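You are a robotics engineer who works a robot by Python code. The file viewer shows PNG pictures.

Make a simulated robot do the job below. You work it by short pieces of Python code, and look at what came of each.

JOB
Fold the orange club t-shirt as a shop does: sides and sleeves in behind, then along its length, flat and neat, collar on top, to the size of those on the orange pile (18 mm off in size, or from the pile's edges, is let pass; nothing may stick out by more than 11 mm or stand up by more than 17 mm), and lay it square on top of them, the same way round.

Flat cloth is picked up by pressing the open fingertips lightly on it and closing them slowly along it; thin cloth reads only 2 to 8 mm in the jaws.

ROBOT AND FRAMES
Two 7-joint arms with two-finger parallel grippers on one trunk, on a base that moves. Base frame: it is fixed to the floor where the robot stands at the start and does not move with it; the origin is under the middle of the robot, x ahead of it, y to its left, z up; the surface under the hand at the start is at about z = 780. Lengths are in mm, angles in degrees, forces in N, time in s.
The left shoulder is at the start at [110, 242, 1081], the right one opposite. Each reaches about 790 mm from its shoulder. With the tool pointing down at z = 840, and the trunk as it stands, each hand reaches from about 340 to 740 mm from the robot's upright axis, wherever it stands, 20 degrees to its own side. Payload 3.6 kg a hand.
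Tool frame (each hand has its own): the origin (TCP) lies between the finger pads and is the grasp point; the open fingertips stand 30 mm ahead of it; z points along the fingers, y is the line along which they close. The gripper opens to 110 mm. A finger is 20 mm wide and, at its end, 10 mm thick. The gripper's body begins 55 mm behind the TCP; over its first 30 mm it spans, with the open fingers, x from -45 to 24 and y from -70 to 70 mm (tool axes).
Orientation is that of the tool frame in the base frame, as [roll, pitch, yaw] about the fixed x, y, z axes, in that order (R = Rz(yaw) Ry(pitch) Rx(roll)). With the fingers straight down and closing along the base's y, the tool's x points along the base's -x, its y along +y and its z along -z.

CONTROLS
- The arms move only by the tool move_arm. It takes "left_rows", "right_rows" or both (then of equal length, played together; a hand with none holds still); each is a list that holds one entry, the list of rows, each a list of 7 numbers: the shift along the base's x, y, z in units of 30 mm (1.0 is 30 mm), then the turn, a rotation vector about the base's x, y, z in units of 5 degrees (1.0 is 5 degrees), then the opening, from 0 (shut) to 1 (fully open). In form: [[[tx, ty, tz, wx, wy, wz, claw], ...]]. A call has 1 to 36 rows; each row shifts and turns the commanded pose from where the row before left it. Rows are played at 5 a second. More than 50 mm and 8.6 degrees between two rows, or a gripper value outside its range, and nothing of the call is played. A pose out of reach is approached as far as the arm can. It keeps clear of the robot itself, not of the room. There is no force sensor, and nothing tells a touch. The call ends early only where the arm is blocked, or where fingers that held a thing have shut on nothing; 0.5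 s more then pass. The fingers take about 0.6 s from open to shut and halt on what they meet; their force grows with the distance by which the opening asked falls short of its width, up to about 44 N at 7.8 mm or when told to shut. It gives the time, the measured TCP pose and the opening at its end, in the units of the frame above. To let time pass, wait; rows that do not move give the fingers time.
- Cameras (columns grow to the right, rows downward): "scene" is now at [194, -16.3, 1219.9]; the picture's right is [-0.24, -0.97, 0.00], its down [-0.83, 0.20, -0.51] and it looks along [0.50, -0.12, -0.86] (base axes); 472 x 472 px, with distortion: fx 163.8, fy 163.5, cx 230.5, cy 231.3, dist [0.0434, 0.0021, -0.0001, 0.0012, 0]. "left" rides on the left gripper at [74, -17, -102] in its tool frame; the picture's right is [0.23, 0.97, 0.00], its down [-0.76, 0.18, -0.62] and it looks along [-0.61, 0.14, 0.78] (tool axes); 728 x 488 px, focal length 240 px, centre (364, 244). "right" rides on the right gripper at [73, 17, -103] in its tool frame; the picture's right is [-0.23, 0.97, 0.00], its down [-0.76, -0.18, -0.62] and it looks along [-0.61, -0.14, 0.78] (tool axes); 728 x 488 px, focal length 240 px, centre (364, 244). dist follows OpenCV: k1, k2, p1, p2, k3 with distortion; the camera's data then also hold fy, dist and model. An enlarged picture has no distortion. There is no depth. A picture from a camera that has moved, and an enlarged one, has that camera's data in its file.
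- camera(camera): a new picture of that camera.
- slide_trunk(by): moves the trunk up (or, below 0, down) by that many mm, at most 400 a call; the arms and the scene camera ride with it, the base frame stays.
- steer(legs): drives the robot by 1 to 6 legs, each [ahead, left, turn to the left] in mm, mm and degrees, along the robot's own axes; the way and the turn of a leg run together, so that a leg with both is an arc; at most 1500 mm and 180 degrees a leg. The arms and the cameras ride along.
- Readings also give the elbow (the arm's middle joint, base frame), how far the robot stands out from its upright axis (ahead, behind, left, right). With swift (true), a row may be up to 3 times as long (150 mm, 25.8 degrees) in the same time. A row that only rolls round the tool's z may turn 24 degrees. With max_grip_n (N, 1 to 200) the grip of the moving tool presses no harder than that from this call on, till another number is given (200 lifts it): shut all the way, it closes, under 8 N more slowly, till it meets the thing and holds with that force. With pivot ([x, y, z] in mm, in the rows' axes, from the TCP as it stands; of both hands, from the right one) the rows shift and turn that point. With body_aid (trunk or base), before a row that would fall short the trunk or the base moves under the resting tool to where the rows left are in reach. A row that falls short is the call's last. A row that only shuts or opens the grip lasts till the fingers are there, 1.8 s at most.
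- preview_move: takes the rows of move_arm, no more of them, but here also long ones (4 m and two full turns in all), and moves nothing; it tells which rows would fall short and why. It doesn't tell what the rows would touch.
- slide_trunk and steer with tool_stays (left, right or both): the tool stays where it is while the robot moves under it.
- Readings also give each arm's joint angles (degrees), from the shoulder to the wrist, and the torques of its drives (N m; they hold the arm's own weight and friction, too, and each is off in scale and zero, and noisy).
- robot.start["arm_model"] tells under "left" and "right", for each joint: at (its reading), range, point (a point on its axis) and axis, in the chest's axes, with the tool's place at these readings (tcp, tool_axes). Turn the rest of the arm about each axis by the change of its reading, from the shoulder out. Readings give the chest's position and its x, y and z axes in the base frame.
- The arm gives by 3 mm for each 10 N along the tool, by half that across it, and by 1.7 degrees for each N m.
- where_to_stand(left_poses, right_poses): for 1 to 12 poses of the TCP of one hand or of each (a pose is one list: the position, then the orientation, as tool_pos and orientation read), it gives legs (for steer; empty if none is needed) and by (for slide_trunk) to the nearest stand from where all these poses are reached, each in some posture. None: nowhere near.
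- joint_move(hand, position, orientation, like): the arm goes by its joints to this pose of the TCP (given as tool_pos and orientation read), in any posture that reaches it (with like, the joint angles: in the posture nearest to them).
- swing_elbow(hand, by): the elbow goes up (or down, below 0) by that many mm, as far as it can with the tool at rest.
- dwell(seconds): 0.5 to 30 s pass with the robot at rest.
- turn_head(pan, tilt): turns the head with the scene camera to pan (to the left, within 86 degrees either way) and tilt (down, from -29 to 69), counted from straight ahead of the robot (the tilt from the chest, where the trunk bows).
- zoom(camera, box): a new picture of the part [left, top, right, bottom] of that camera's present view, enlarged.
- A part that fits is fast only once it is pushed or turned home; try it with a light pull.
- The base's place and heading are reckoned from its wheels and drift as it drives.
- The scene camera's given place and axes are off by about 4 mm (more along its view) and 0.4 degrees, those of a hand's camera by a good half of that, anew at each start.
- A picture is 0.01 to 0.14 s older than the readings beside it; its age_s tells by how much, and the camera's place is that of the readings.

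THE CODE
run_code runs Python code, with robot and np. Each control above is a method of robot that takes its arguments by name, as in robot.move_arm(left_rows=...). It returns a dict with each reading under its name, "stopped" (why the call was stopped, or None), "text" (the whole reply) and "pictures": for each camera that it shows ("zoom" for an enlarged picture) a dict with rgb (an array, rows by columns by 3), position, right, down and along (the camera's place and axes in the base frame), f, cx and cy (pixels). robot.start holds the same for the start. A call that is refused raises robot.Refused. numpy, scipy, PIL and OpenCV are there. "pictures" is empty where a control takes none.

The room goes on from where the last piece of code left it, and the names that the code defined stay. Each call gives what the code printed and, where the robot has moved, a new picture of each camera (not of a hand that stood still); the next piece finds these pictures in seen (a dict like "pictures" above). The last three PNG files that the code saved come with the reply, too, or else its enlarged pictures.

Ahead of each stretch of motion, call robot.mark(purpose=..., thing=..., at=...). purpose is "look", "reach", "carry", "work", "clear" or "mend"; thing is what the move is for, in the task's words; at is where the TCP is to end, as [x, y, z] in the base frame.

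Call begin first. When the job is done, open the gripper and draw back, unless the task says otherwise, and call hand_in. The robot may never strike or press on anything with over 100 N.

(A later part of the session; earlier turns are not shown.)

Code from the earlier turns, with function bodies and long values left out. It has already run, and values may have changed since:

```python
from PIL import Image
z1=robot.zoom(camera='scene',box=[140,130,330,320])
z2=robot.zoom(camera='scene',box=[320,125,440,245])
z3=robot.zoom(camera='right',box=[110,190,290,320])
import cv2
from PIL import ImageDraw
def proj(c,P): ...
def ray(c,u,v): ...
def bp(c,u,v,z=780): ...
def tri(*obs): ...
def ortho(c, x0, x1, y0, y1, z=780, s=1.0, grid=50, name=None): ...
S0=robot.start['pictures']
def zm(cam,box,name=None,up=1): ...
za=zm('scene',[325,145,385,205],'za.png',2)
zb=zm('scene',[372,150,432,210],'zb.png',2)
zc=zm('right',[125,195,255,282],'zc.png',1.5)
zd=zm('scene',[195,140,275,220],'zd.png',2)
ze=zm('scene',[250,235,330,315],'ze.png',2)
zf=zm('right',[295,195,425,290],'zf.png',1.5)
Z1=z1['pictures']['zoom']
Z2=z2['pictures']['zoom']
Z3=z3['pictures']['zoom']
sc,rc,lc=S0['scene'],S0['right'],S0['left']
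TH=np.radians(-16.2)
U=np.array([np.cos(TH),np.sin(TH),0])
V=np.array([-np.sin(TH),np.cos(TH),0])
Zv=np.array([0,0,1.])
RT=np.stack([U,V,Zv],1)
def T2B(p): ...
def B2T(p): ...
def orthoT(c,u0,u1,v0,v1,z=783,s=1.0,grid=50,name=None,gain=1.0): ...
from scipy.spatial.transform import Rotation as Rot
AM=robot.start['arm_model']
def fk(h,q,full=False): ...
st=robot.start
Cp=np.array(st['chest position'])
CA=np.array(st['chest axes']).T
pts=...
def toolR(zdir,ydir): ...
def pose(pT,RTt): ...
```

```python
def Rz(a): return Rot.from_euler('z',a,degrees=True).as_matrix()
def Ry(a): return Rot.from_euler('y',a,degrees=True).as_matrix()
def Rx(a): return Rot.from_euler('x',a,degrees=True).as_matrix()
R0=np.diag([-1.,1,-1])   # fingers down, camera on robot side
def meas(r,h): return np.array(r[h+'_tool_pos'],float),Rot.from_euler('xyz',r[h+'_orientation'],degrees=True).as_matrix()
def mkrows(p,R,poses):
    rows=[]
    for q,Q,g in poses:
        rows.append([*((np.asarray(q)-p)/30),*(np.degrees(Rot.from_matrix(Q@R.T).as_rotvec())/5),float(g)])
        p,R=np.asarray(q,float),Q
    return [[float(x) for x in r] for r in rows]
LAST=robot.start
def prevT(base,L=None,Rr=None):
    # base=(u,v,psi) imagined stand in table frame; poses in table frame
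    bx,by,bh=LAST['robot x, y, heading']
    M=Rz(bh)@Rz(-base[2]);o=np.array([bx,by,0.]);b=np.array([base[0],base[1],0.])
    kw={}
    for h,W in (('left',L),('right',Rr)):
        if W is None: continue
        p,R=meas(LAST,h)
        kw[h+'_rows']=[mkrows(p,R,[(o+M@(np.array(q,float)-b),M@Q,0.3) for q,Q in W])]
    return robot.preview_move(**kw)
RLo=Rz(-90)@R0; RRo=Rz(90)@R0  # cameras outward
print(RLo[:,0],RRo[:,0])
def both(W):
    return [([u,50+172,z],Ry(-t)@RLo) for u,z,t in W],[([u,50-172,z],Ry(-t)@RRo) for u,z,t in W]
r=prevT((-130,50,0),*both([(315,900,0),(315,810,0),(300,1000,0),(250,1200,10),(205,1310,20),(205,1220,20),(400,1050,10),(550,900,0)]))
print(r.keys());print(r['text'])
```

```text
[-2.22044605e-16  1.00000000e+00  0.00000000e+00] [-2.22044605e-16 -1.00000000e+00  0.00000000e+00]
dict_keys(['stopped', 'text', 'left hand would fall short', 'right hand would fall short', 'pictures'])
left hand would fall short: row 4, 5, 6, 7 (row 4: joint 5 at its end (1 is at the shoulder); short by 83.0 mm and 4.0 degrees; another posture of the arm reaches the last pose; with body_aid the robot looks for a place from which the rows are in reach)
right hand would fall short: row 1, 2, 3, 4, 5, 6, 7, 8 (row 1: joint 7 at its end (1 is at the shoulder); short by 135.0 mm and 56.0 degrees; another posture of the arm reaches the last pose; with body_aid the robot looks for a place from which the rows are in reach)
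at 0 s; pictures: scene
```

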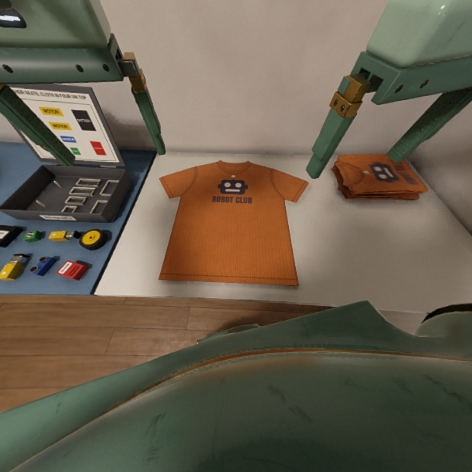

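```python
def rotm(a,th):
    a=np.asarray(a,float);th=np.asarray(th,float)
    K=np.array([[0,-a[2],a[1]],[a[2],0,-a[0]],[-a[1],a[0],0]])
    return np.eye(3)+np.sin(th)[...,None,None]*K+(1-np.cos(th))[...,None,None]*(K@K)
def sp1(a,p,q):
    p=p-(p@a)[...,None]*a;q=q-(q@a)[...,None]*a
    return np.arctan2(np.cross(p,q)@a,(p*q).sum(-1))
def three(a1,a2,a3,R,sg):
    q=R@a3;p=np.broadcast_to(a3,q.shape);c=a1@a2
    al=(c*(p@a2)-q@a1)/(c*c-1);be=(c*(q@a1)-p@a2)/(c*c-1);n=np.cross(a1,a2)
    g2=(1-al**2-be**2-2*al*be*c)/(n@n)
    z=al[...,None]*a1+be[...,None]*a2+sg*np.sqrt(np.where(g2<0,np.nan,g2))[...,None]*n
    t2=sp1(a2,p,z);t1=sp1(a1,z,q)
    M=np.swapaxes(rotm(a1,t1)@rotm(a2,t2),-1,-2)@R
    e=np.cross(a3,[1,0,0.]);e=np.broadcast_to(e,q.shape)
    t3=sp1(a3,e,(M@e[...,None])[...,0])
    return np.stack([t1,t2,t3],-1)
KIN={}
for h,s in (('left',1),('right',-1)):
    KIN[h]=dict(S=np.array([19.3,s*241.7,0]),ax=[np.array(a,float) for a in [(0,-1,0),(s,0,0),(0,0,s),(0,-1,0),(0,0,s),(0,-.8660254,.5*s),(0,0,s)]],rng=np.array(AM[h]['range']))
E0=np.array([30.,0,-312]);F0=np.array([-29.8,0,-288.])
PH=np.radians(np.arange(-30,181,3.))  # swivel: 0 elbow down, 90 outward, 180 up
def ik_all(h,P,A,PH=PH):
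    k=KIN[h];s=1 if h=='left' else -1;ax=k['ax']
    W=P-190*A[:,2];d=W-k['S'];D=np.linalg.norm(d)
    qs=np.radians(np.linspace(12,150,500));ds=np.linalg.norm(E0+rotm(ax[3],qs)@F0,axis=1)
    if D>ds[0]: return None
    q4=np.interp(-D,-ds,qs);w0=E0+rotm(ax[3],q4)@F0;w0/=np.linalg.norm(w0)
    e0=E0-w0*(E0@w0);e0/=np.linalg.norm(e0);B0=np.stack([w0,e0,np.cross(w0,e0)],1)
    n=d/D;dn=np.array([-.25,0,-1.]);dn=dn-n*(dn@n);dn/=np.linalg.norm(dn);ou=np.cross(n,dn)*s
    e=np.cos(PH)[:,None]*dn+np.sin(PH)[:,None]*ou
    B=np.stack([np.broadcast_to(n,e.shape),e,np.cross(n,e)],-1);Rs=B@B0.T
    sols=[three(ax[0],ax[1],ax[2],Rs,g) for g in (1,-1)]
    sols=[np.degrees(x) for x in sols]
    for x in sols: x[:,0]=(x[:,0]+128)%360-128
    def mg(x): return np.minimum(x-k['rng'][:3,0],k['rng'][:3,1]-x).min(1)
    sh=np.where((np.nan_to_num(mg(sols[0]),nan=-999)>np.nan_to_num(mg(sols[1]),nan=-999))[:,None],sols[0],sols[1])
    Rw=np.swapaxes(Rs@rotm(ax[3],q4),-1,-2)@(A@R0.T)
    out={}
    for g in (1,-1):
        w=np.degrees(three(ax[4],ax[5],ax[6],Rw,g))
        q=np.concatenate([sh,np.full((len(PH),1),np.degrees(q4)),w],1)
        out[int(np.sign(np.nanmean(w[:,1]))) if np.isfinite(w[:,1]).any() else g*9]=q
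    out['elbow']=k['S']+Rs@E0;out['D']=D
    return out
def chestT(base,dz=0,pitch=14.6,fx=93.3):
    M=Rz(base[2]);return np.array([base[0],base[1],0])+M@np.array([fx,0,1086.1+dz]),M@Ry(pitch)
def report(h,base,p,R,dz=0,label=''):
    c,C=chestT(base,dz)
    o=ik_all(h,C.T@(np.array(p,float)-c),C.T@R)
    if o is None: print(label,h,'OUT',np.round(p),round(np.linalg.norm(C.T@(np.array(p,float)-190*R[:,2]-c)-KIN[h]['S'])));return
    txt=f"{label} {h[0]} {np.round(p)} D={o['D']:.0f}"
    for b in (1,-1):
        if b not in o: continue
        q=o[b];rg=KIN[h]['rng'];m=np.nan_to_num(np.minimum(q-rg[:,0],rg[:,1]-q)[:,[0,1,2,4,5,6]].min(1),nan=-99)
        ok=m>3
        if ok.any():
            idx=np.where(ok)[0];sp=np.split(idx,np.where(np.diff(idx)>1)[0]+1)
            i=idx[np.argmin(abs(np.degrees(PH[idx])-80))]
            txt+=f" | q6{'+' if b>0 else '-'} sw "+','.join(f"{np.degrees(PH[x[0]]):.0f}..{np.degrees(PH[x[-1]]):.0f}" for x in sp)+f" {q[i].round().astype(int).tolist()}"
        else: txt+=f" | q6{'+' if b>0 else '-'} none"
    print(txt)
for h in ('left','right'):
    p,R=meas(st,h);c,C=chestT((-2.1,-.2,.1));o=ik_all(h,C.T@(p-c),C.T@R)
    i=np.argmin(np.linalg.norm(o['elbow']@C.T+c-st[h+'_elbow'],axis=1));print(np.degrees(PH[i]),o[1][i].round(),o[-1][i].round(),st[h+'_joint angles'])
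W=[(315,810,0),(300,1000,0),(250,1200,10),(205,1310,20),(205,1220,20),(400,1050,10),(550,900,0)]
for nm,RR in (('cam out',RLo),('cam in',RRo)):
    print(nm)
    for u,z,t in W: report('left',(-130,50,0),[u,222,z],Ry(-t)@RR)
for nm,RR in (('cam out',RRo),('cam in',RLo)):
    print(nm)
    for u,z,t in W: report('right',(-130,50,0),[u,-122,z],Ry(-t)@RR)
```

```text
129.0 [ 142.   27.  -97.  104.  -93.  114. -143.] [ 142.   27.  -97.  104.  162. -114.  112.] [141.7, 27.5, -96.6, 103.7, 162.2, -114.0, 112.4]
87.0 [ 129.   56.  -71.  129. -108.  141. -153.] [ 129.   56.  -71.  129. -178. -141.  137.] [130.4, 56.4, -72.7, 129.2, -106.7, 139.9, -152.7]
cam out
 l [315 222 810] D=350 | q6+ sw 75..138 [77, 44, -74, 121, -149, 120, 122] | q6- sw 57..138 [77, 44, -74, 121, 112, -120, 23]
 l [ 300  222 1000] D=343 | q6+ sw 78..147 [99, 41, -61, 122, -141, 149, 111] | q6- sw 84..147 [102, 42, -65, 122, 158, -143, 48]
 l [ 250  222 1200] D=392 | q6+ sw 120..165 [138, 39, -66, 110, -126, 160, 103] | q6- none
 l [ 205  222 1310] D=442 | q6+ none | q6- none
 l [ 205  222 1220] D=361 | q6+ sw 168..180 [143, 40, -60, 118, -125, 161, 110] | q6- none
 l [ 400  222 1050] D=421 | q6+ sw 78..150 [108, 36, -65, 103, -149, 146, 97] | q6- sw 75..150 [108, 36, -65, 103, 148, -146, 34]
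 l [550 222 900] D=572 | q6+ sw -30..39,66..147 [100, 16, -77, 48, -141, 118, 81] | q6- sw -30..141 [100, 16, -77, 48, 119, -118, -18]
cam in
 l [315 222 810] D=350 | q6+ sw 75..138 [77, 44, -74, 121, -149, 120, -58] | q6- sw 57..114 [77, 44, -74, 121, 112, -120, -157]
 l [ 300  222 1000] D=343 | q6+ sw 78..147 [99, 41, -61, 122, -141, 149, -69] | q6- sw 84..117,144..147 [102, 42, -65, 122, 158, -143, -132]
 l [ 250  222 1200] D=392 | q6+ sw 120..165 [138, 39, -66, 110, -126, 160, -77] | q6- none
 l [ 205  222 1310] D=442 | q6+ none | q6- none
 l [ 205  222 1220] D=361 | q6+ sw 168..180 [143, 40, -60, 118, -125, 161, -70] | q6- none
 l [ 400  222 1050] D=421 | q6+ sw 78..150 [108, 36, -65, 103, -149, 146, -83] | q6- sw 75..102,135..150 [108, 36, -65, 103, 148, -146, -146]
 l [550 222 900] D=572 | q6+ sw -30..39,66..147 [100, 16, -77, 48, -141, 118, -99] | q6- sw -30..18,45..141 [100, 16, -77, 48, 119, -118, 162]
cam out
 r [ 315 -122  810] D=350 | q6+ sw 75..138 [77, 44, -74, 121, -149, 120, 122] | q6- sw 57..138 [77, 44, -74, 121, 112, -120, 23]
 r [ 300 -122 1000] D=343 | q6+ sw 78..147 [99, 41, -61, 122, -141, 149, 111] | q6- sw 84..147 [102, 42, -65, 122, 158, -143, 48]
 r [ 250 -122 1200] D=392 | q6+ sw 120..165 [138, 39, -66, 110, -126, 160, 103] | q6- none
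 r [ 205 -122 1310] D=442 | q6+ none | q6- none
 r [ 205 -122 1220] D=361 | q6+ sw 168..180 [143, 40, -60, 118, -125, 161, 110] | q6- none
 r [ 400 -122 1050] D=421 | q6+ sw 78..150 [108, 36, -65, 103, -149, 146, 97] | q6- sw 75..150 [108, 36, -65, 103, 148, -146, 34]
 r [ 550 -122  900] D=572 | q6+ sw -30..39,66..147 [100, 16, -77, 48, -141, 118, 81] | q6- sw -30..141 [100, 16, -77, 48, 119, -118, -18]
cam in
 r [ 315 -122  810] D=350 | q6+ sw 75..138 [77, 44, -74, 121, -149, 120, -58] | q6- sw 57..114 [77, 44, -74, 121, 112, -120, -157]
 r [ 300 -122 1000] D=343 | q6+ sw 78..147 [99, 41, -61, 122, -141, 149, -69] | q6- sw 84..117,144..147 [102, 42, -65, 122, 158, -143, -132]
 r [ 250 -122 1200] D=392 | q6+ sw 120..165 [138, 39, -66, 110, -126, 160, -77] | q6- none
 r [ 205 -122 1310] D=442 | q6+ none | q6- none
 r [ 205 -122 1220] D=361 | q6+ sw 168..180 [143, 40, -60, 118, -125, 161, -70] | q6- none
 r [ 400 -122 1050] D=421 | q6+ sw 78..150 [108, 36, -65, 103, -149, 146, -83] | q6- sw 75..102,135..150 [108, 36, -65, 103, 148, -146, -146]
 r [ 550 -122  900] D=572 | q6+ sw -30..39,66..147 [100, 16, -77, 48, -141, 118, -99] | q6- sw -30..18,45..141 [100, 16, -77, 48, 119, -118, 162]
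at 0 s; pictures: none, as the robot has not moved
```

```python
def clampR(h,lean,camout=True,down=0):
    s=1 if h=='left' else -1
    B=(RLo if s*(1 if camout else -1)>0 else RRo)
    return Ry(down)@Rz(-lean)@Ry(-90)@B
def pair(c,pitch,yaw,half=80):
    M=Rz(yaw)@Ry(pitch)
    return M,{'left':np.array(c)+M@[0,half,0],'right':np.array(c)+M@[0,-half,0]}
for h,lean in (('left',25),('right',30)):
  for co in (True,False):
    print('-----',h,'camout',co)
    for base,c,pi,ya in [((-350,50,0),(222,50,785),0,0),((-350,50,0),(240,50,900),30,0),((-250,50,0),(300,50,1080),70,0),((-100,-100,0),(450,-200,1100),90,45),((20,-250,0),(695,-400,1100),110,90),((20,-250,0),(695,-535,1075),120,90),((20,-250,0),(695,-440,960),120,90),((20,-250,0),(695,-335,860),120,90)]:
        M,P=pair(c,pi,ya)
        report(h,base,P[h],M@clampR(h,lean,co))
```

```text
----- left camout True
 l [222. 130. 785.] D=421 | q6+ sw -18..15,27..45,99..135 [70, 37, -105, 103, 106, 68, -169] | q6- sw -18..135 [53, 38, -83, 103, -46, -53, 34]
 l [240. 130. 900.] D=352 | q6+ sw -12..-12 [29, -20, -3, 120, 160, 95, 48] | q6- sw -12..141 [75, 42, -74, 120, 36, -65, 1]
 l [ 300.  130. 1080.] D=420 | q6+ sw 54..153 [107, 34, -63, 103, -123, 105, 122] | q6- sw 45..150 [107, 34, -63, 103, 123, -105, 9]
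 l [ 393. -143. 1100.] D=440 | q6+ sw 87..87,120..162 [105, 5, -53, 98, -157, 139, 167] | q6- sw 75..177 [101, 2, -49, 98, 132, -148, 99]
 l [ 615. -400. 1100.] D=553 | q6+ sw 87..180 [110, -14, -57, 59, -158, 113, -147] | q6- sw 69..177 [108, -16, -52, 59, 94, -117, 108]
 left OUT [ 615. -535. 1075.] 614
 l [ 615. -440.  960.] D=531 | q6+ sw 75..171 [92, -12, -66, 68, -155, 88, -127] | q6- sw 54..171 [92, -12, -66, 68, 77, -88, 105]
 l [ 615. -335.  860.] D=475 | q6+ sw 72..165 [82, 10, -74, 88, -152, 78, -120] | q6- sw 15..165 [82, 10, -74, 88, 72, -78, 104]
----- left camout False
 l [222. 130. 785.] D=421 | q6+ sw -9..15,27..135 [53, 38, -83, 103, 106, 53, 6] | q6- sw -18..39,57..135 [53, 38, -83, 103, -46, -53, -146]
 l [240. 130. 900.] D=352 | q6+ sw -12..-12 [29, -20, -3, 120, 160, 95, -132] | q6- sw -12..66,93..141 [89, 43, -90, 120, 32, -61, -167]
 l [ 300.  130. 1080.] D=420 | q6+ sw 54..153 [107, 34, -63, 103, -123, 105, -58] | q6- sw 45..75,117..150 [102, 32, -56, 103, 123, -112, -168]
 l [ 393. -143. 1100.] D=440 | q6+ sw 87..177 [105, 5, -53, 98, -157, 139, -13] | q6- sw 75..177 [101, 2, -49, 98, 132, -148, -81]
 l [ 615. -400. 1100.] D=553 | q6+ sw 87..180 [110, -14, -57, 59, -158, 113, 33] | q6- sw 69..177 [108, -16, -52, 59, 94, -117, -72]
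 left OUT [ 615. -535. 1075.] 614
 l [ 615. -440.  960.] D=531 | q6+ sw 75..171 [92, -12, -66, 68, -155, 88, 53] | q6- sw 54..171 [92, -12, -66, 68, 77, -88, -75]
 l [ 615. -335.  860.] D=475 | q6+ sw 15..21,72..165 [82, 10, -74, 88, -152, 78, 60] | q6- sw 15..165 [82, 10, -74, 88, 72, -78, -76]
----- right camout True
 r [222. -30. 785.] D=491 | q6+ sw 0..108,132..141 [59, 8, -90, 82, 86, 139, 138] | q6- sw 0..108,132..147 [59, 8, -90, 82, 13, -139, 65]
 r [240. -30. 900.] D=434 | q6+ sw 15..66,105..120,171..171 [66, 6, -65, 99, 90, 160, 81] | q6- sw 15..66,105..171 [66, 6, -65, 99, 52, -160, 43]
 r [ 300.  -30. 1080.] D=485 | q6+ sw 129..180 [131, 8, -95, 84, -157, 154, 99] | q6- sw 126..180 [129, 8, -93, 84, 157, -161, 55]
 r [ 507. -257. 1100.] D=489 | q6+ sw 108..168 [125, 21, -86, 83, -159, 144, 43] | q6- sw 99..168 [119, 21, -77, 83, 141, -160, -11]
 r [ 775. -400. 1100.] D=594 | q6+ sw -6..54,93..159 [119, 1, -79, 32, -158, 110, -14] | q6- sw -6..159 [116, 0, -67, 32, 83, -114, -123]
 r [ 775. -535. 1075.] D=566 | q6+ sw -30..54,90..144 [117, 21, -86, 52, -160, 108, -16] | q6- sw -21..144 [113, 20, -77, 52, 84, -113, -127]
 r [ 775. -440.  960.] D=565 | q6+ sw -9..63,102..153 [93, 7, -56, 53, 160, 117, -18] | q6- sw -9..153 [100, 10, -73, 53, 72, -111, -116]
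 right OUT [ 775. -335.  860.] 603
----- right camout False
 r [222. -30. 785.] D=491 | q6+ sw 0..108,132..147 [59, 8, -90, 82, 86, 139, -42] | q6- sw 0..108,132..147 [59, 8, -90, 82, 13, -139, -115]
 r [240. -30. 900.] D=434 | q6+ sw 15..66,105..120,150..171 [66, 6, -65, 99, 90, 160, -99] | q6- sw 15..27,48..66,105..171 [66, 6, -65, 99, 52, -160, -137]
 r [ 300.  -30. 1080.] D=485 | q6+ sw 129..180 [131, 8, -95, 84, -157, 154, -81] | q6- sw 126..168 [129, 8, -93, 84, 157, -161, -125]
 r [ 507. -257. 1100.] D=489 | q6+ sw 108..168 [125, 21, -86, 83, -159, 144, -137] | q6- sw 99..168 [119, 21, -77, 83, 141, -160, 169]
 r [ 775. -400. 1100.] D=594 | q6+ sw -6..54,93..99 [119, 1, -79, 32, -158, 110, 166] | q6- sw -6..159 [116, 0, -67, 32, 83, -114, 57]
 r [ 775. -535. 1075.] D=566 | q6+ sw -30..54,90..99 [117, 21, -86, 52, -160, 108, 164] | q6- sw -30..144 [113, 20, -77, 52, 84, -113, 53]
 r [ 775. -440.  960.] D=565 | q6+ sw -9..63,120..153 [93, 7, -56, 53, 160, 117, 162] | q6- sw -9..153 [100, 10, -73, 53, 72, -111, 64]
 right OUT [ 775. -335.  860.] 603
at 0 s; pictures: none, as the robot has not moved
```

```python
def report2(h,base,p,R,dz=0,label='',b=-1,pitch=14.6,fx=93.3):
    c,C=chestT(base,dz,pitch,fx)
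    o=ik_all(h,C.T@(np.array(p,float)-c),C.T@R)
    if o is None: print(label,h,'OUT',np.round(p),round(np.linalg.norm(C.T@(np.array(p,float)-190*R[:,2]-c)-KIN[h]['S'])));return
    txt=f"{label} {h[0]} {np.round(p)} D={o['D']:.0f}"
    if b in o:
        q=o[b];rg=KIN[h]['rng'];m=np.nan_to_num(np.minimum(q-rg[:,0],rg[:,1]-q)[:,[0,1,2,4,5,6]].min(1),nan=-99)
        ok=m>3
        if ok.any():
            idx=np.where(ok)[0];sp=np.split(idx,np.where(np.diff(idx)>1)[0]+1)
            i=idx[np.argmin(abs(np.degrees(PH[idx])-80))]
            txt+=" sw "+','.join(f"{np.degrees(PH[x[0]]):.0f}..{np.degrees(PH[x[-1]]):.0f}" for x in sp)+f" {q[i].round().astype(int).tolist()} el {(C@o['elbow'][i]+c).round()}"
        else: txt+=' none'
    print(txt)
for dz in (0,150):
  base=(-10,50,0);print('dz',dz)
  for t,z,roll in [(175,810,0),(100,880,0),(25,815,0)]:
    report2('left',base,[690,50+t,z],Ry(-20)@R0,dz,'far')
  for t,z,roll in [(270,810,0),(100,970,0),(-70,815,0)]:
    report2('right',base,[325,50+t,z],Rx(15)@R0,dz,'near')
print('flip, trunk +200')
for u,z,t in [(315,810,0),(300,1000,0),(250,1200,10),(205,1310,20),(205,1220,20),(400,1050,10),(550,900,0)]:
    report2('left',(-130,50,0),[u,222,z],Ry(-t)@RLo,200)
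for z in (700,810,900,1000,1200):
    for x in (800,900):
        print(x,z,robot.where_to_stand(left_poses=[[x,240,z,180,0,180]])['text'].replace('\n',' '))
```

```text
dz 0
far l [690 225 810] D=535 sw -24..144 [88, 24, -78, 66, 86, -88, 69] el [ 389.  391. 1003.]
far l [690 150 880] D=542 sw -6..153 [94, 14, -74, 63, 91, -100, 78] el [ 408.  339. 1031.]
far l [690  75 815] D=573 sw 9..156 [89, 0, -75, 48, 81, -91, 74] el [ 404.  262. 1004.]
near r [325 320 810] D=521 none
near r [325 150 970] D=375 sw 81..180 [85, -7, -62, 115, 134, -145, 169] el [ 395. -128.  991.]
near r [325 -20 815] D=268 sw 51..156 [70, 36, -76, 139, 100, -110, 131] el [ 328. -351.  934.]
dz 150
far l [690 225 810] D=580 sw -30..144 [76, 14, -80, 43, 74, -64, 53] el [ 377.  337. 1089.]
far l [690 150 880] D=569 sw -12..147 [82, 9, -79, 50, 76, -78, 67] el [ 392.  313. 1114.]
far left OUT [690  75 815] 614
near r [325 320 810] D=566 none
near r [325 150 970] D=376 sw 48..174 [72, 2, -80, 114, 98, -117, 143] el [ 369. -172. 1068.]
near r [325 -20 815] D=345 sw -15..138 [56, 37, -87, 122, 70, -87, 110] el [ 280. -353. 1030.]
flip, trunk +200
 l [315 222 810] D=441 sw -18..138 [58, 37, -81, 97, 77, -90, -1] el [ 169.  455. 1090.]
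 l [ 300  222 1000] D=338 sw 57..138 [75, 45, -74, 123, 110, -119, 25] el [ 196.  491. 1168.]
 l [ 250  222 1200] D=267 sw 84..144 [97, 43, -56, 139, 161, -151, 67] el [ 228.  485. 1267.]
 l [ 205  222 1310] D=270 sw 144..180 [150, 49, -82, 138, 160, -117, 41] el [ 139.  508. 1445.]
 l [ 205  222 1220] D=209 sw 102..162 [110, 43, -59, 150, 159, -142, 72] el [ 225.  486. 1320.]
 l [ 400  222 1050] D=394 sw 51..141 [84, 40, -73, 110, 106, -116, 14] el [ 226.  472. 1201.]
 left OUT [550 222 900] 603
800 700 legs: [[150.0, 150.0, 0.0], [0.0, 0.0, -30.0]] by: 0.0
900 700 legs: [[225.0, 375.0, 0.0], [0.0, 0.0, -60.0]] by: 0.0
800 810 legs: [[150.0, 150.0, 0.0], [0.0, 0.0, -30.0]] by: 0.0
900 810 legs: [[150.0, 150.0, 0.0], [0.0, 0.0, -60.0]] by: 0.0
800 900 legs: [[150.0, 0.0, 0.0], [0.0, 0.0, -30.0]] by: 100.0
900 900 legs: [[150.0, 150.0, 0.0], [0.0, 0.0, -60.0]] by: 0.0
800 1000 legs: [[150.0, 0.0, 0.0], [0.0, 0.0, -30.0]] by: 100.0
900 1000 legs: [[225.0, 150.0, 0.0], [0.0, 0.0, -30.0]] by: 100.0
800 1200 legs: [[225.0, 150.0, 0.0], [0.0, 0.0, -30.0]] by: 100.0
900 1200 legs: [[225.0, 225.0, 0.0], [0.0, 0.0, -60.0]] by: 100.0
at 0 s; pictures: scene
```

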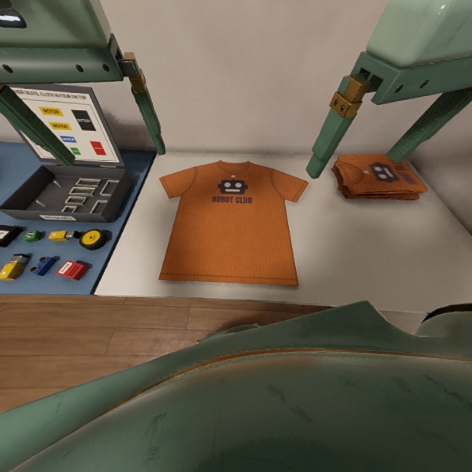

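```python
for dz in (0,100):
    print('flip dz',dz)
    for b,u,z,t in [(-260,315,810,0),(-260,300,1000,10),(-260,250,1200,30),(-260,205,1290,45),(-260,205,1050,20),(-20,560,930,10),(-20,680,815,0)]:
        report2('left',(b,50,0),[u,222,z],Ry(-t)@RLo,dz)
for dz in (0,100):
  for base in [(-20,200,0),(-20,230,-15)]:
    print('side dz',dz,base)
    for t,z in [(175,810),(100,880),(25,815)]:
        report2('left',base,[690,50+t,z],Ry(-10)@R0,dz,'far')
    for t,z in [(265,810),(100,965),(-65,815)]:
        report2('right',base,[325,50+t,z],R0,dz,'near')
```

```text
flip dz 0
 l [315 222 810] D=475 sw 42..144 [85, 32, -76, 87, 111, -113, 0] el [118. 434. 996.]
 l [ 300  222 1000] D=434 sw 69..147 [103, 36, -69, 99, 133, -134, 21] el [ 122.  451. 1085.]
 l [ 250  222 1200] D=421 sw 90..135 [124, 34, -58, 103, 157, -161, 47] el [ 105.  444. 1186.]
 l [ 205  222 1290] D=413 sw 132..180 [138, 35, -58, 105, 156, -159, 46] el [  70.  448. 1243.]
 l [ 205  222 1050] D=331 sw 81..138 [102, 40, -56, 125, 152, -155, 55] el [ 108.  473. 1088.]
 l [560 222 930] D=442 sw 57..144 [96, 35, -72, 97, 118, -122, 11] el [ 361.  450. 1051.]
 l [680 222 815] D=597 sw -30..141 [95, 6, -78, 28, 109, -104, -37] el [ 402.  297. 1033.]
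flip dz 100
 l [315 222 810] D=502 sw -21..141 [76, 29, -79, 79, 97, -99, -11] el [ 107.  417. 1050.]
 l [ 300  222 1000] D=421 sw 54..144 [92, 38, -72, 103, 114, -120, 12] el [ 112.  460. 1132.]
 l [ 250  222 1200] D=361 sw 78..138 [107, 38, -55, 118, 141, -152, 45] el [ 113.  463. 1210.]
 l [ 205  222 1290] D=334 sw 102..162 [121, 38, -52, 124, 152, -161, 57] el [  97.  466. 1270.]
 l [ 205  222 1050] D=300 sw 69..147 [90, 44, -63, 132, 123, -135, 40] el [  89.  491. 1133.]
 l [560 222 930] D=445 sw 33..141 [85, 36, -75, 96, 101, -109, 3] el [ 350.  450. 1100.]
 left OUT [680 222 815] 618
side dz 0 (-20, 200, 0)
far left OUT [690 225 810] 611
far left OUT [690 150 880] 636
far left OUT [690  75 815] 678
near r [325 315 810] D=434 sw 69..156 [73, -9, -80, 99, 112, -138, 153] el [353.  36. 926.]
near r [325 150 965] D=311 sw 96..174 [98, 18, -68, 130, 152, -141, 166] el [ 396. -113. 1056.]
near r [325 -15 815] D=247 sw 60..135 [68, 59, -70, 143, 110, -120, 121] el [ 249. -293.  979.]
side dz 0 (-20, 230, -15)
far l [690 225 810] D=554 sw -24..144 [90, 20, -78, 58, 97, -99, 83] el [ 456.  433. 1011.]
far l [690 150 880] D=581 sw -9..153 [98, 5, -74, 43, 101, -107, 85] el [ 452.  354. 1051.]
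far left OUT [690  75 815] 626
near r [325 315 810] D=466 sw 84..108 [74, -20, -84, 90, 109, -133, 139] el [297.  33. 939.]
near r [325 150 965] D=358 sw 90..180 [92, 5, -65, 119, 159, -158, 165] el [ 325. -110. 1027.]
near r [325 -15 815] D=309 sw 63..144 [74, 41, -73, 130, 114, -126, 112] el [ 193. -269.  961.]
side dz 100 (-20, 200, 0)
far left OUT [690 225 810] 633
far left OUT [690 150 880] 646
far left OUT [690  75 815] 697
near r [325 315 810] D=463 sw 24..141 [65, -7, -89, 91, 91, -118, 135] el [330.  26. 988.]
near r [325 150 965] D=303 sw 81..180 [76, 19, -71, 131, 137, -150, 167] el [ 365. -115. 1046.]
near r [325 -15 815] D=293 sw 36..126 [54, 56, -75, 133, 85, -107, 108] el [ 224. -285. 1034.]
side dz 100 (-20, 230, -15)
far l [690 225 810] D=578 sw -30..144 [82, 14, -80, 45, 88, -84, 72] el [ 441.  405. 1067.]
far l [690 150 880] D=592 sw -18..150 [89, 2, -77, 33, 91, -92, 75] el [ 439.  336. 1106.]
far left OUT [690  75 815] 646
near r [325 315 810] D=493 sw 54..102 [64, -18, -91, 82, 89, -117, 122] el [268.  31. 993.]
near r [325 150 965] D=352 sw 78..180 [77, 7, -72, 120, 135, -152, 153] el [ 295. -116. 1044.]
near r [325 -15 815] D=348 sw 39..141 [64, 41, -80, 121, 91, -111, 98] el [ 169. -259. 1018.]
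at 0 s; pictures: none, as the robot has not moved
```

```python
robot.mark(purpose='look',thing='floor behind and left of the robot',at=st['left_tool_pos'])
r=robot.turn_head(pan=86,tilt=50);LAST=r
print(r['text'])
```

```text
clock: 2.2
left_tool_pos: [440.3, 88.9, 1094.6]
left_orientation: [179.9, -0.4, 179.6]
left_grip_width: 109.9
left_joint angles: [141.6, 27.4, -96.6, 103.6, 162.2, -114.0, 112.3]
left_joint torques: [11.84, -0.22, 6.46, -3.35, -0.03, -0.01, -0.01]
left_elbow: [343.9, 360.0, 1253.9]
right_tool_pos: [345.9, -225.5, 1093.5]
right_orientation: [-180.0, 0.2, -179.7]
right_grip_width: 109.9
right_joint angles: [130.3, 56.4, -72.6, 129.3, -106.7, 139.8, -152.5]
right_joint torques: [9.32, -2.11, 4.78, -3.64, 0.06, 0.02, 0.03]
right_elbow: [282.8, -485.8, 1174.2]
trunk travel left (down, up): [-199.0, 564.0]
robot x, y, heading: [-2.1, -0.2, 0.1]
stands out: [500.0, 270.0, 420.0, 560.0]
chest position: [91.2, -0.2, 1086.1]
chest axes: [[0.9676, 0.0, -0.2525], [0.0, 1.0, 0.0001], [0.2525, -0.0001, 0.9676]]
head pan, tilt: [86.0, 49.9]
at 2 s; pictures: scene
```

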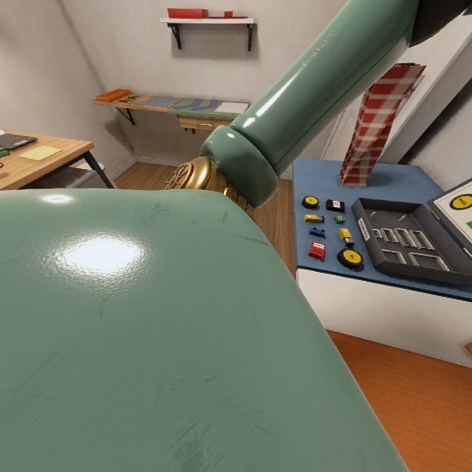

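```python
c=seen['scene']
for z in (700,760,900):
    print(z,[B2T(bp(c,*p,z)).round() for p in [(93,143),(0,190),(0,131)]])
print(B2T(bp(c,135,162,0)).round(), B2T(bp(c,113,188,0)).round())
z=zm('scene',[0,80,160,240],'z1.png',2)
```

```text
700 [array([-1142.,  1157.,   700.]), array([-1150.,   569.,   700.]), array([-1861.,  1136.,   700.])]
760 [array([-1001.,  1039.,   760.]), array([-1008.,   517.,   760.]), array([-1639.,  1020.,   760.])]
900 [array([-672.,  764.,  900.]), array([-677.,  397.,  900.]), array([-1121.,   751.,   900.])]
[-1781.  2138.     0.] [-1673.  1500.     0.]
at 2 s; pictures: z1.png
```

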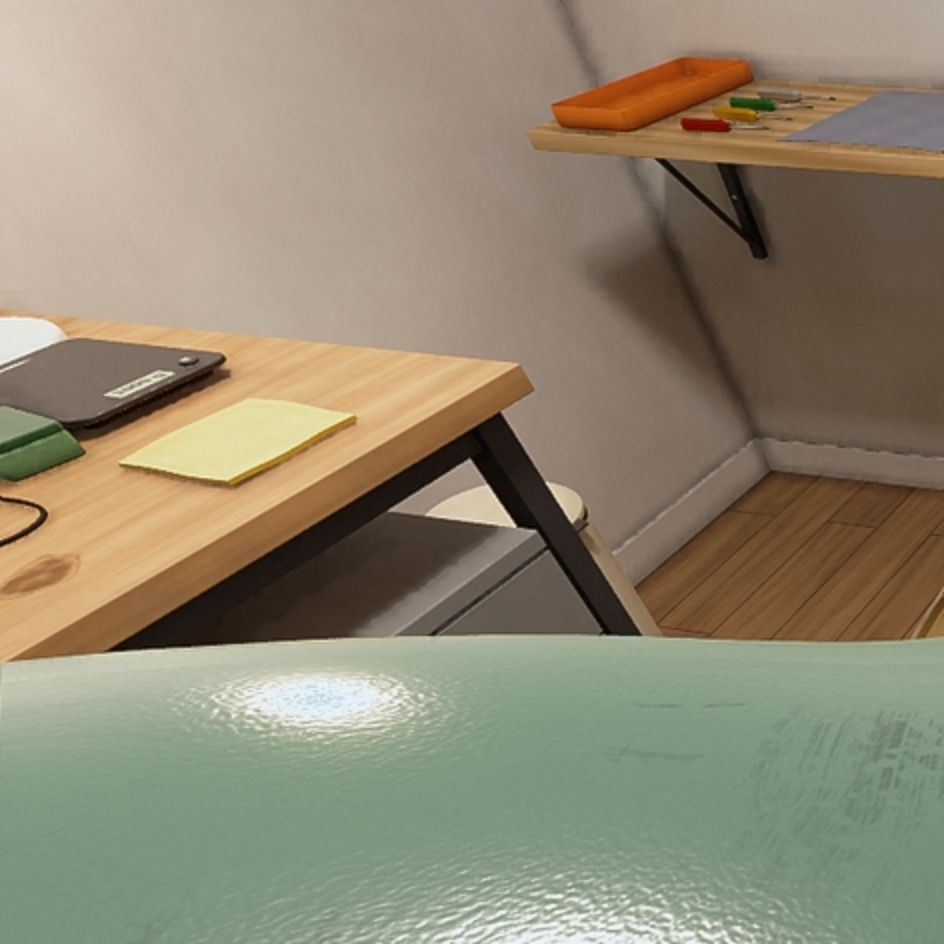

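```python
def show(r):
    global LAST
    LAST=r
    print('t',r.get('clock'),'stopped',r['stopped'])
    for h in ('left','right'):
        p,R=meas(r,h)
        print(h,'T',B2T(p).round(1),'z',(RT.T@R[:,2]).round(2),'x',(RT.T@R[:,0]).round(2),'g',r[h+'_grip_width'],'q',r[h+'_joint angles'],'el',B2T(r[h+'_elbow']).round())
    b=r['robot x, y, heading'];print('base T',B2T([b[0],b[1],0]).round(1)[:2],round(b[2]-np.degrees(TH),1),'chest',B2T(r['chest position']).round(1),'pitch',round(np.degrees(np.arcsin(r['chest axes'][0][2])),1),'out',r['stands out'])
def leg_to(u,v,psi):
    b=LAST['robot x, y, heading'];tgt=T2B([u,v,0]);th=psi+np.degrees(TH)-b[2]
    d=Rz(-b[2])@(tgt-np.array([b[0],b[1],0]))
    k=np.sinc(np.radians(th)/2/np.pi)
    d=Rz(-th/2)@d/k
    return [float(d[0]),float(d[1]),float(th)]
robot.mark(purpose='reach',thing='hem of the orange t-shirt',at=list(T2B([315,222,850])))
r=robot.turn_head(pan=-6,tilt=48)
lg=leg_to(-260,120,0);print(lg)
r=robot.steer(legs=[lg]);show(r)
r=robot.slide_trunk(by=100,tool_stays='both');show(r)
```

```text
[-239.1165107504193, 156.66686584622337, -16.3]
t 6.9 stopped None
left T [ 184.3  211.7 1094.4] z [-0.01  0.   -1.  ] x [-1.    0.01  0.01] g 109.9 q [141.6, 27.4, -96.6, 103.6, 162.2, -114.0, 112.3] el [  89.  483. 1254.]
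right T [  88.9 -103.  1093.9] z [ 0. -0. -1.] x [-1. -0. -0.] g 109.9 q [130.4, 56.4, -72.7, 129.2, -106.7, 139.9, -152.7] el [  24. -363. 1175.]
base T [-254.5  128. ] -0.4 chest [-164.6  123.7 1086.3] pitch -14.6 out [500.0, 300.0, 420.0, 560.0]
t 9.1 stopped None
left T [ 184.1  211.1 1093.7] z [-0.01  0.   -1.  ] x [-1.    0.01  0.01] g 109.9 q [122.5, 27.5, -100.2, 105.3, 143.6, -103.8, 107.3] el [  85.  483. 1295.]
right T [  89.1 -103.2 1093.7] z [ 0.  0. -1.] x [-1. -0. -0.] g 109.9 q [111.5, 59.0, -81.4, 133.6, -114.5, 123.4, -146.6] el [  -6. -371. 1228.]
base T [-254.4  127.9] -0.4 chest [-201.8  123.8 1184.9] pitch -8.6 out [500.0, 300.0, 420.0, 560.0]
at 9 s; pictures: scene, right, left
```

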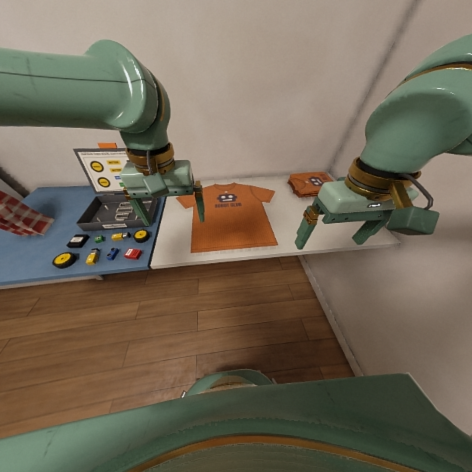

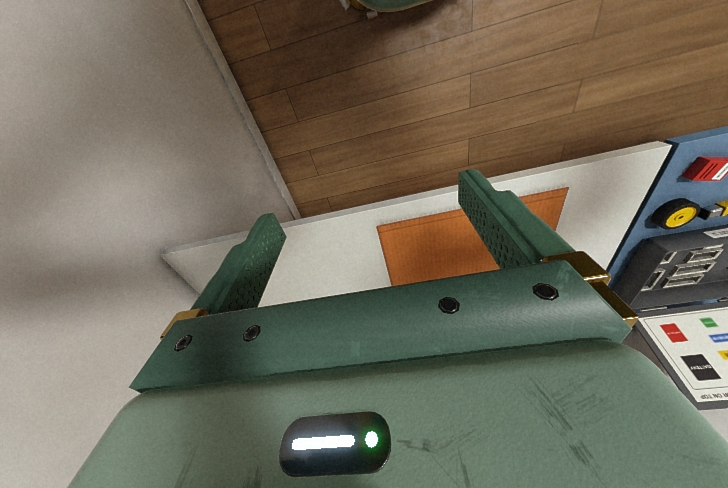

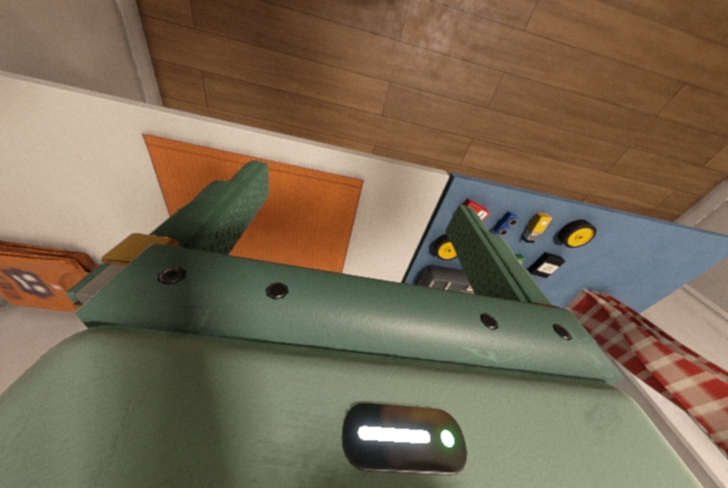

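```python
S1=dict(seen)
print({k:v for k,v in S1['scene'].items() if k!='rgb'})
y1=zm('scene',[165,160,295,290]);y2=zm('scene',[275,155,345,225],'z2.png',2)
orthoT(y1,200,860,-280,400,z=783,s=1.5,name='o1.png',gain=1.3)
a=orthoT(S1['left'],200,460,-280,400,z=783,s=1.5);b=orthoT(S1['right'],200,460,-280,400,z=783,s=1.5)
def vcat(*ims):
    o=Image.new('RGB',(max(i.width for i in ims),sum(i.height for i in ims)));y=0
    for i in ims:o.paste(i,(0,y));y+=i.height
    return o
def hcat(*ims):
    o=Image.new('RGB',(sum(i.width for i in ims),max(i.height for i in ims)));y=0
    for i in ims:o.paste(i,(y,0));y+=i.width
    return o
vcat(a,b).save('o2.png')
```

```text
{'position': array([ -61.1,  137.6, 1336.1]), 'right': array([-0.3817, -0.9243,  0.    ]), 'down': array([-0.6883,  0.2842, -0.6674]), 'along': array([ 0.6169, -0.2547, -0.7447]), 'f': 163.8, 'cx': 230.5, 'cy': 231.3, 'fy': 163.5, 'dist': array([ 0.0434,  0.0021, -0.0001,  0.0012,  0.    ]), 'model': 'radial', 'age_s': 0.042}
at 9 s; pictures: z2.png, o1.png, o2.png
```

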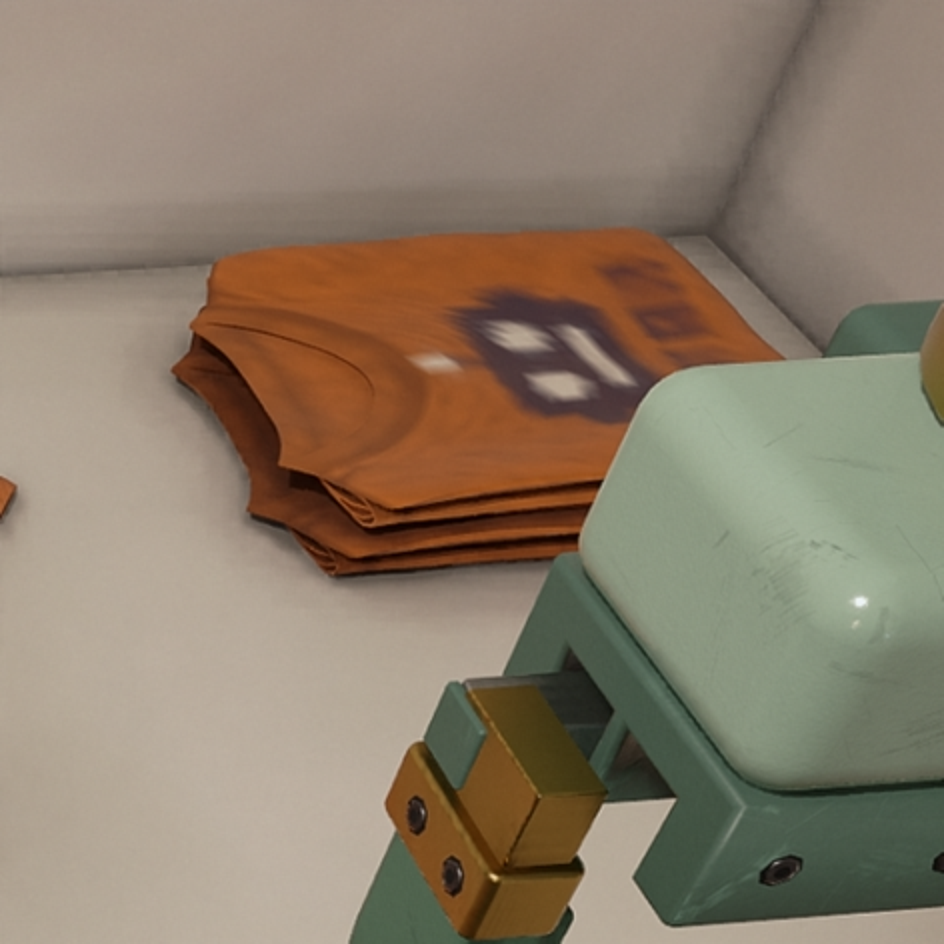

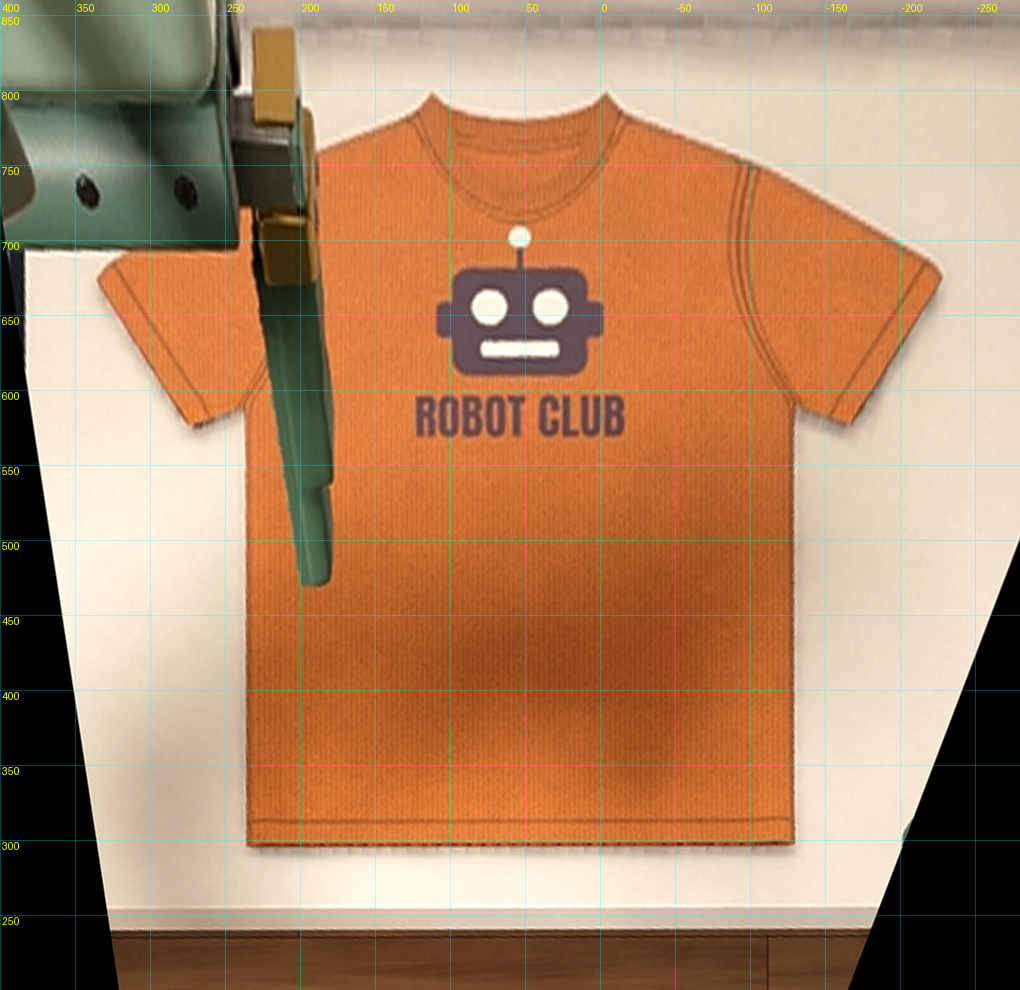

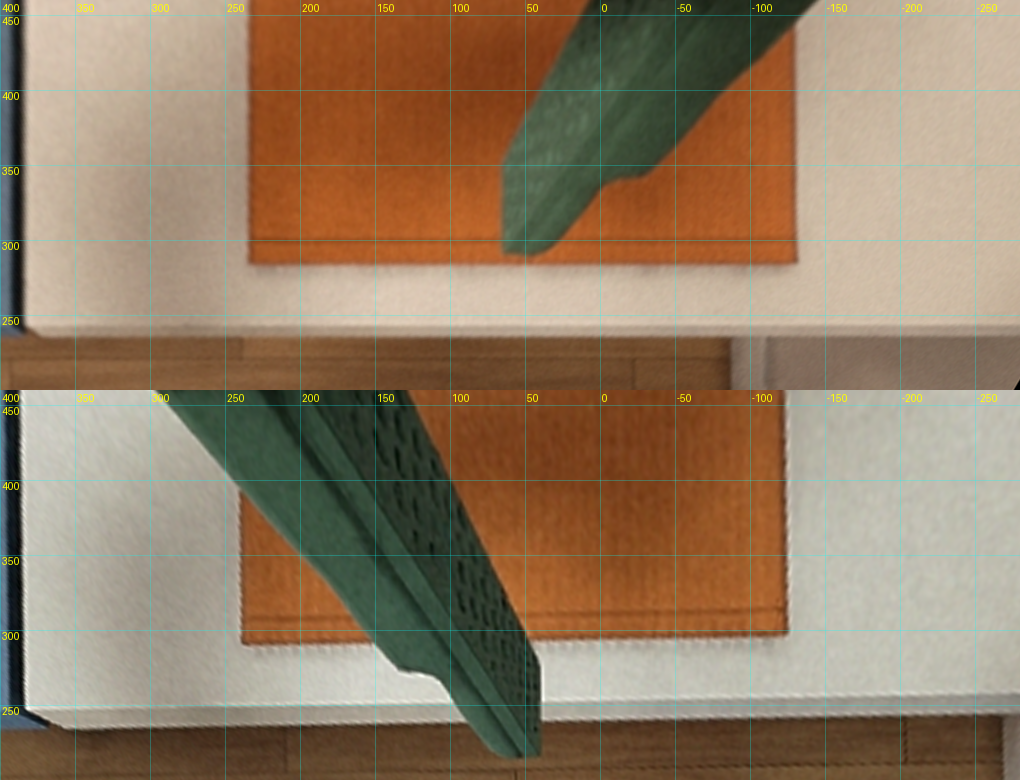

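```python
y2c=dict(y2);y2c['position']=y2['position']-4*V-1*U
for nm,a,b in [('antenna',(za,640/2,432/2),(y2c,433/2,362/2)),('eye near',(zb,205/2,412/2),(y2c,560/2,385/2)),('eye far',(zb,130/2,290/2),(y2c,520/2,335/2)),('tip near',(za,300/2,616/2),(y2c,279/2,467/2)),('tip far',(za,165/2,298/2),(y2c,191/2,326/2)),('low tip near',(za,214/2,691/2),(y2c,247/2,513/2)),('low tip far',(za,111/2,378/2),(y2c,172/2,371/2)),('hem top',(za,468/2,770/2),(y2c,372/2,528/2)),('hem low',(za,362/2,841/2),(y2c,333/2,576/2))]:
    P,res=tri(a,b);print(nm,B2T(P).round(1),res)
def chest_now():
    return B2T(LAST['chest position']),RT.T@np.array(LAST['chest axes']).T
def iknow(h,p,R,sw=80,b=-1):
    c,C=chest_now();o=ik_all(h,C.T@(np.array(p,float)-c),C.T@R,np.radians(np.array([sw],float)))
    return None if o is None else o[b][0]
qL=iknow('left',[312,227,860],RLo,80);qR=iknow('right',[312,-120,860],RRo,80);print(qL.round(),qR.round())
c,C=chest_now()
for h,q1 in (('left',qL),('right',qR)):
    q0=np.array(LAST[h+'_joint angles'])
    for t in np.linspace(0,1,9):
        P,A=fk(h,q0+(q1-q0)*t);print(h,(C@P+c).round(),(C@A[:,2]).round(2))
```

```text
antenna [ 687.6 -408.5  822.2] [0.2 0.2]
eye near [ 671.7 -458.8  817.6] [0.3 0.3]
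eye far [ 716.3 -463.   814. ] [0.4 0.4]
tip near [ 643.5 -329.6  805.9] [0. 0.]
tip far [ 750.3 -329.   806.9] [0.5 0.5]
low tip near [ 639.3 -319.8  787.1] [0. 0.]
low tip far [ 739.7 -320.9  791.8] [0.2 0.2]
hem top [ 598.2 -350.6  806.5] [0.2 0.2]
hem low [ 598.6 -342.1  783.5] [0.2 0.2]
[  77.   17.  -78.   69.  102. -106.   -7.] [  77.   35.  -78.   75.  105. -102.  -20.]
left [ 184.  211. 1094.] [-0.01  0.   -1.  ]
left [ 210.  203. 1077.] [ 0.02 -0.03 -1.  ]
left [ 235.  197. 1057.] [ 0.03 -0.05 -1.  ]
left [ 257.  195. 1034.] [ 0.05 -0.06 -1.  ]
left [ 277.  195. 1007.] [ 0.05 -0.07 -1.  ]
left [293. 198. 976.] [ 0.05 -0.07 -1.  ]
left [305. 205. 941.] [ 0.04 -0.05 -1.  ]
left [311. 215. 902.] [ 0.03 -0.03 -1.  ]
left [311. 227. 860.] [ 0. -0. -1.]
right [  89. -103. 1094.] [ 0. -0. -1.]
right [  92.  -22. 1104.] [-0.18  0.42 -0.89]
right [ 118.   51. 1154.] [-0.24  0.81 -0.54]
right [ 194.   85. 1214.] [-0.03  0.99 -0.1 ]
right [ 307.   66. 1231.] [0.41 0.91 0.13]
right [ 408.    8. 1171.] [ 0.79  0.61 -0.01]
right [ 443.  -57. 1053.] [ 0.85  0.29 -0.44]
right [ 399. -101.  934.] [ 0.53  0.08 -0.85]
right [ 311. -120.  861.] [ 0. -0. -1.]
at 9 s; pictures: none, as the robot has not moved
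```

```python
from scipy.spatial.transform import Slerp
from scipy.interpolate import PchipInterpolator
CMD={}
def sync(h=None):
    for k in ([h] if h else ['left','right']):
        p,R=meas(LAST,k);CMD[k]=[B2T(p),RT.T@R,min(1,LAST[k+'_grip_width']/110)]
sync()
def curve(h,W,n,ease=True):
    # W: list of (pos,R,g[,t]) in table frame; smooth path through them in n rows
    K=[tuple(CMD[h])]+[(np.array(w[0],float),w[1],w[2]) for w in W]
    if len(W[0])>3: t=np.array([0]+[w[3] for w in W],float)
    else:
        d=[max(np.linalg.norm(K[i+1][0]-K[i][0])/40,np.degrees(Rot.from_matrix(K[i+1][1]@K[i][1].T).magnitude())/7,0.3) for i in range(len(W))]
        t=np.r_[0,np.cumsum(d)]
    t=t/t[-1];s=np.arange(1,n+1)/n
    if ease:
        a=min(0.25,2.5/n);vv=np.minimum(1,np.minimum((np.arange(n)+.5)/n,1-(np.arange(n)+.5)/n)/a);s=np.cumsum(vv)/vv.sum()
    s=np.clip(s,0,1)
    P=PchipInterpolator(t,np.array([k[0] for k in K]))(s)
    Rs=Slerp(t,Rot.from_matrix(np.array([k[1] for k in K])))(s).as_matrix()
    G=np.interp(s,t,[k[2] for k in K])
    return list(zip(P,Rs,G))
def torows(h,poses):
    return mkrows(T2B(CMD[h][0]),RT@CMD[h][1],[(T2B(p),RT@R,g) for p,R,g in poses])
def play(L=None,R=None,dry=False,**kw):
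    a={}
    for h,P in (('left',L),('right',R)):
        if P is not None:
            rows=torows(h,P);A=np.array(rows)
            assert np.linalg.norm(A[:,:3],axis=1).max()*30<=50 and np.linalg.norm(A[:,3:6],axis=1).max()*5<=8.6,(h,np.linalg.norm(A[:,:3],axis=1).max()*30,np.linalg.norm(A[:,3:6],axis=1).max()*5)
            a[h+'_rows']=[rows]
    pv=robot.preview_move(**a)
    bad=[k for k in ('left hand would fall short','right hand would fall short') if k in pv and pv[k] and str(pv[k]).startswith('row')]
    if dry or bad:
        print('PREVIEW',pv['text'])
        return None
    r=robot.move_arm(**a,**kw)
    for h,P in (('left',L),('right',R)):
        if P is not None: CMD[h]=[np.array(P[-1][0]),P[-1][1],P[-1][2]]
    show(r)
    for h in ('left','right'):
        p,Q=meas(r,h);print(' err',h,(B2T(p)-CMD[h][0]).round(1),np.degrees(Rot.from_matrix(RT.T@Q@CMD[h][1].T).as_rotvec()).round(1),'tq',r[h+'_joint torques'])
    return r
g36=36/110
robot.mark(purpose='reach',thing='left hem corner of the orange t-shirt',at=list(T2B([316,226,850])))
r=play(L=curve('left',[([316,226,850],RLo,g36)],14))
if r:
    robot.mark(purpose='reach',thing='right hem corner of the orange t-shirt',at=list(T2B([316,-120,850])))
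    ps=pose([316,-120,860],RRo)
    try:
        r=robot.joint_move(hand='right',position=ps[:3],orientation=ps[3:],like=[float(x) for x in qR]);show(r);print(r['text'][:300])
    except robot.Refused as e: print('refused',e)
```

```text
t 12.7 stopped None
left T [316.  226.7 851. ] z [ 0. -0. -1.] x [-0.  1. -0.] g 37.0 q [79.9, 16.8, -84.8, 66.2, 104.1, -99.0, -9.6] el [ 110.  427. 1087.]
right T [  88.8 -103.2 1094.2] z [ 0.  0. -1.] x [-1. -0. -0.] g 109.9 q [111.5, 59.0, -81.4, 133.6, -114.5, 123.5, -146.6] el [  -6. -371. 1228.]
base T [-254.4  127.9] -0.4 chest [-202.1  123.8 1185. ] pitch -8.6 out [630.0, 300.0, 370.0, 560.0]
 err left [0.  0.7 1. ] [-0.2 -0.1  0.2] tq [16.69, -0.27, 6.56, 2.08, -0.05, -0.03, 0.0]
 err right [-0.3  0.   0.5] [ 0.  -0.1  0. ] tq [10.16, -0.71, 5.55, -2.11, 0.06, 0.03, 0.03]
t 18.3 stopped None
left T [315.5 226.7 851.7] z [ 0. -0. -1.] x [-0.  1. -0.] g 37.0 q [79.8, 16.7, -84.8, 66.0, 104.0, -98.9, -9.7] el [ 109.  426. 1088.]
right T [ 316.2 -120.5  859.6] z [ 0. -0. -1.] x [-0. -1.  0.] g 109.9 q [76.6, 34.3, -77.8, 72.9, 104.4, -101.6, -21.2] el [  71. -271. 1088.]
base T [-254.4  127.9] -0.4 chest [-202.5  123.9 1186.5] pitch -8.5 out [640.0, 300.0, 370.0, 470.0]
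clock: 18.3
left_tool_pos: [366.2, 129.7, 851.7]
left_orientation: [179.9, 0.2, 74.0]
left_grip_width: 37.0
left_joint angles: [79.8, 16.7, -84.8, 66.0, 104.0, -98.9, -9.7]
left_joint torques: [16.38, -0.69, 6.51, 1.9, -0.04, -0.06, -0.02]
left_elbow: [224.0, 379.0, 1088.0]
right_tool_pos: [270.0, -
at 18 s; pictures: scene, right, left
```

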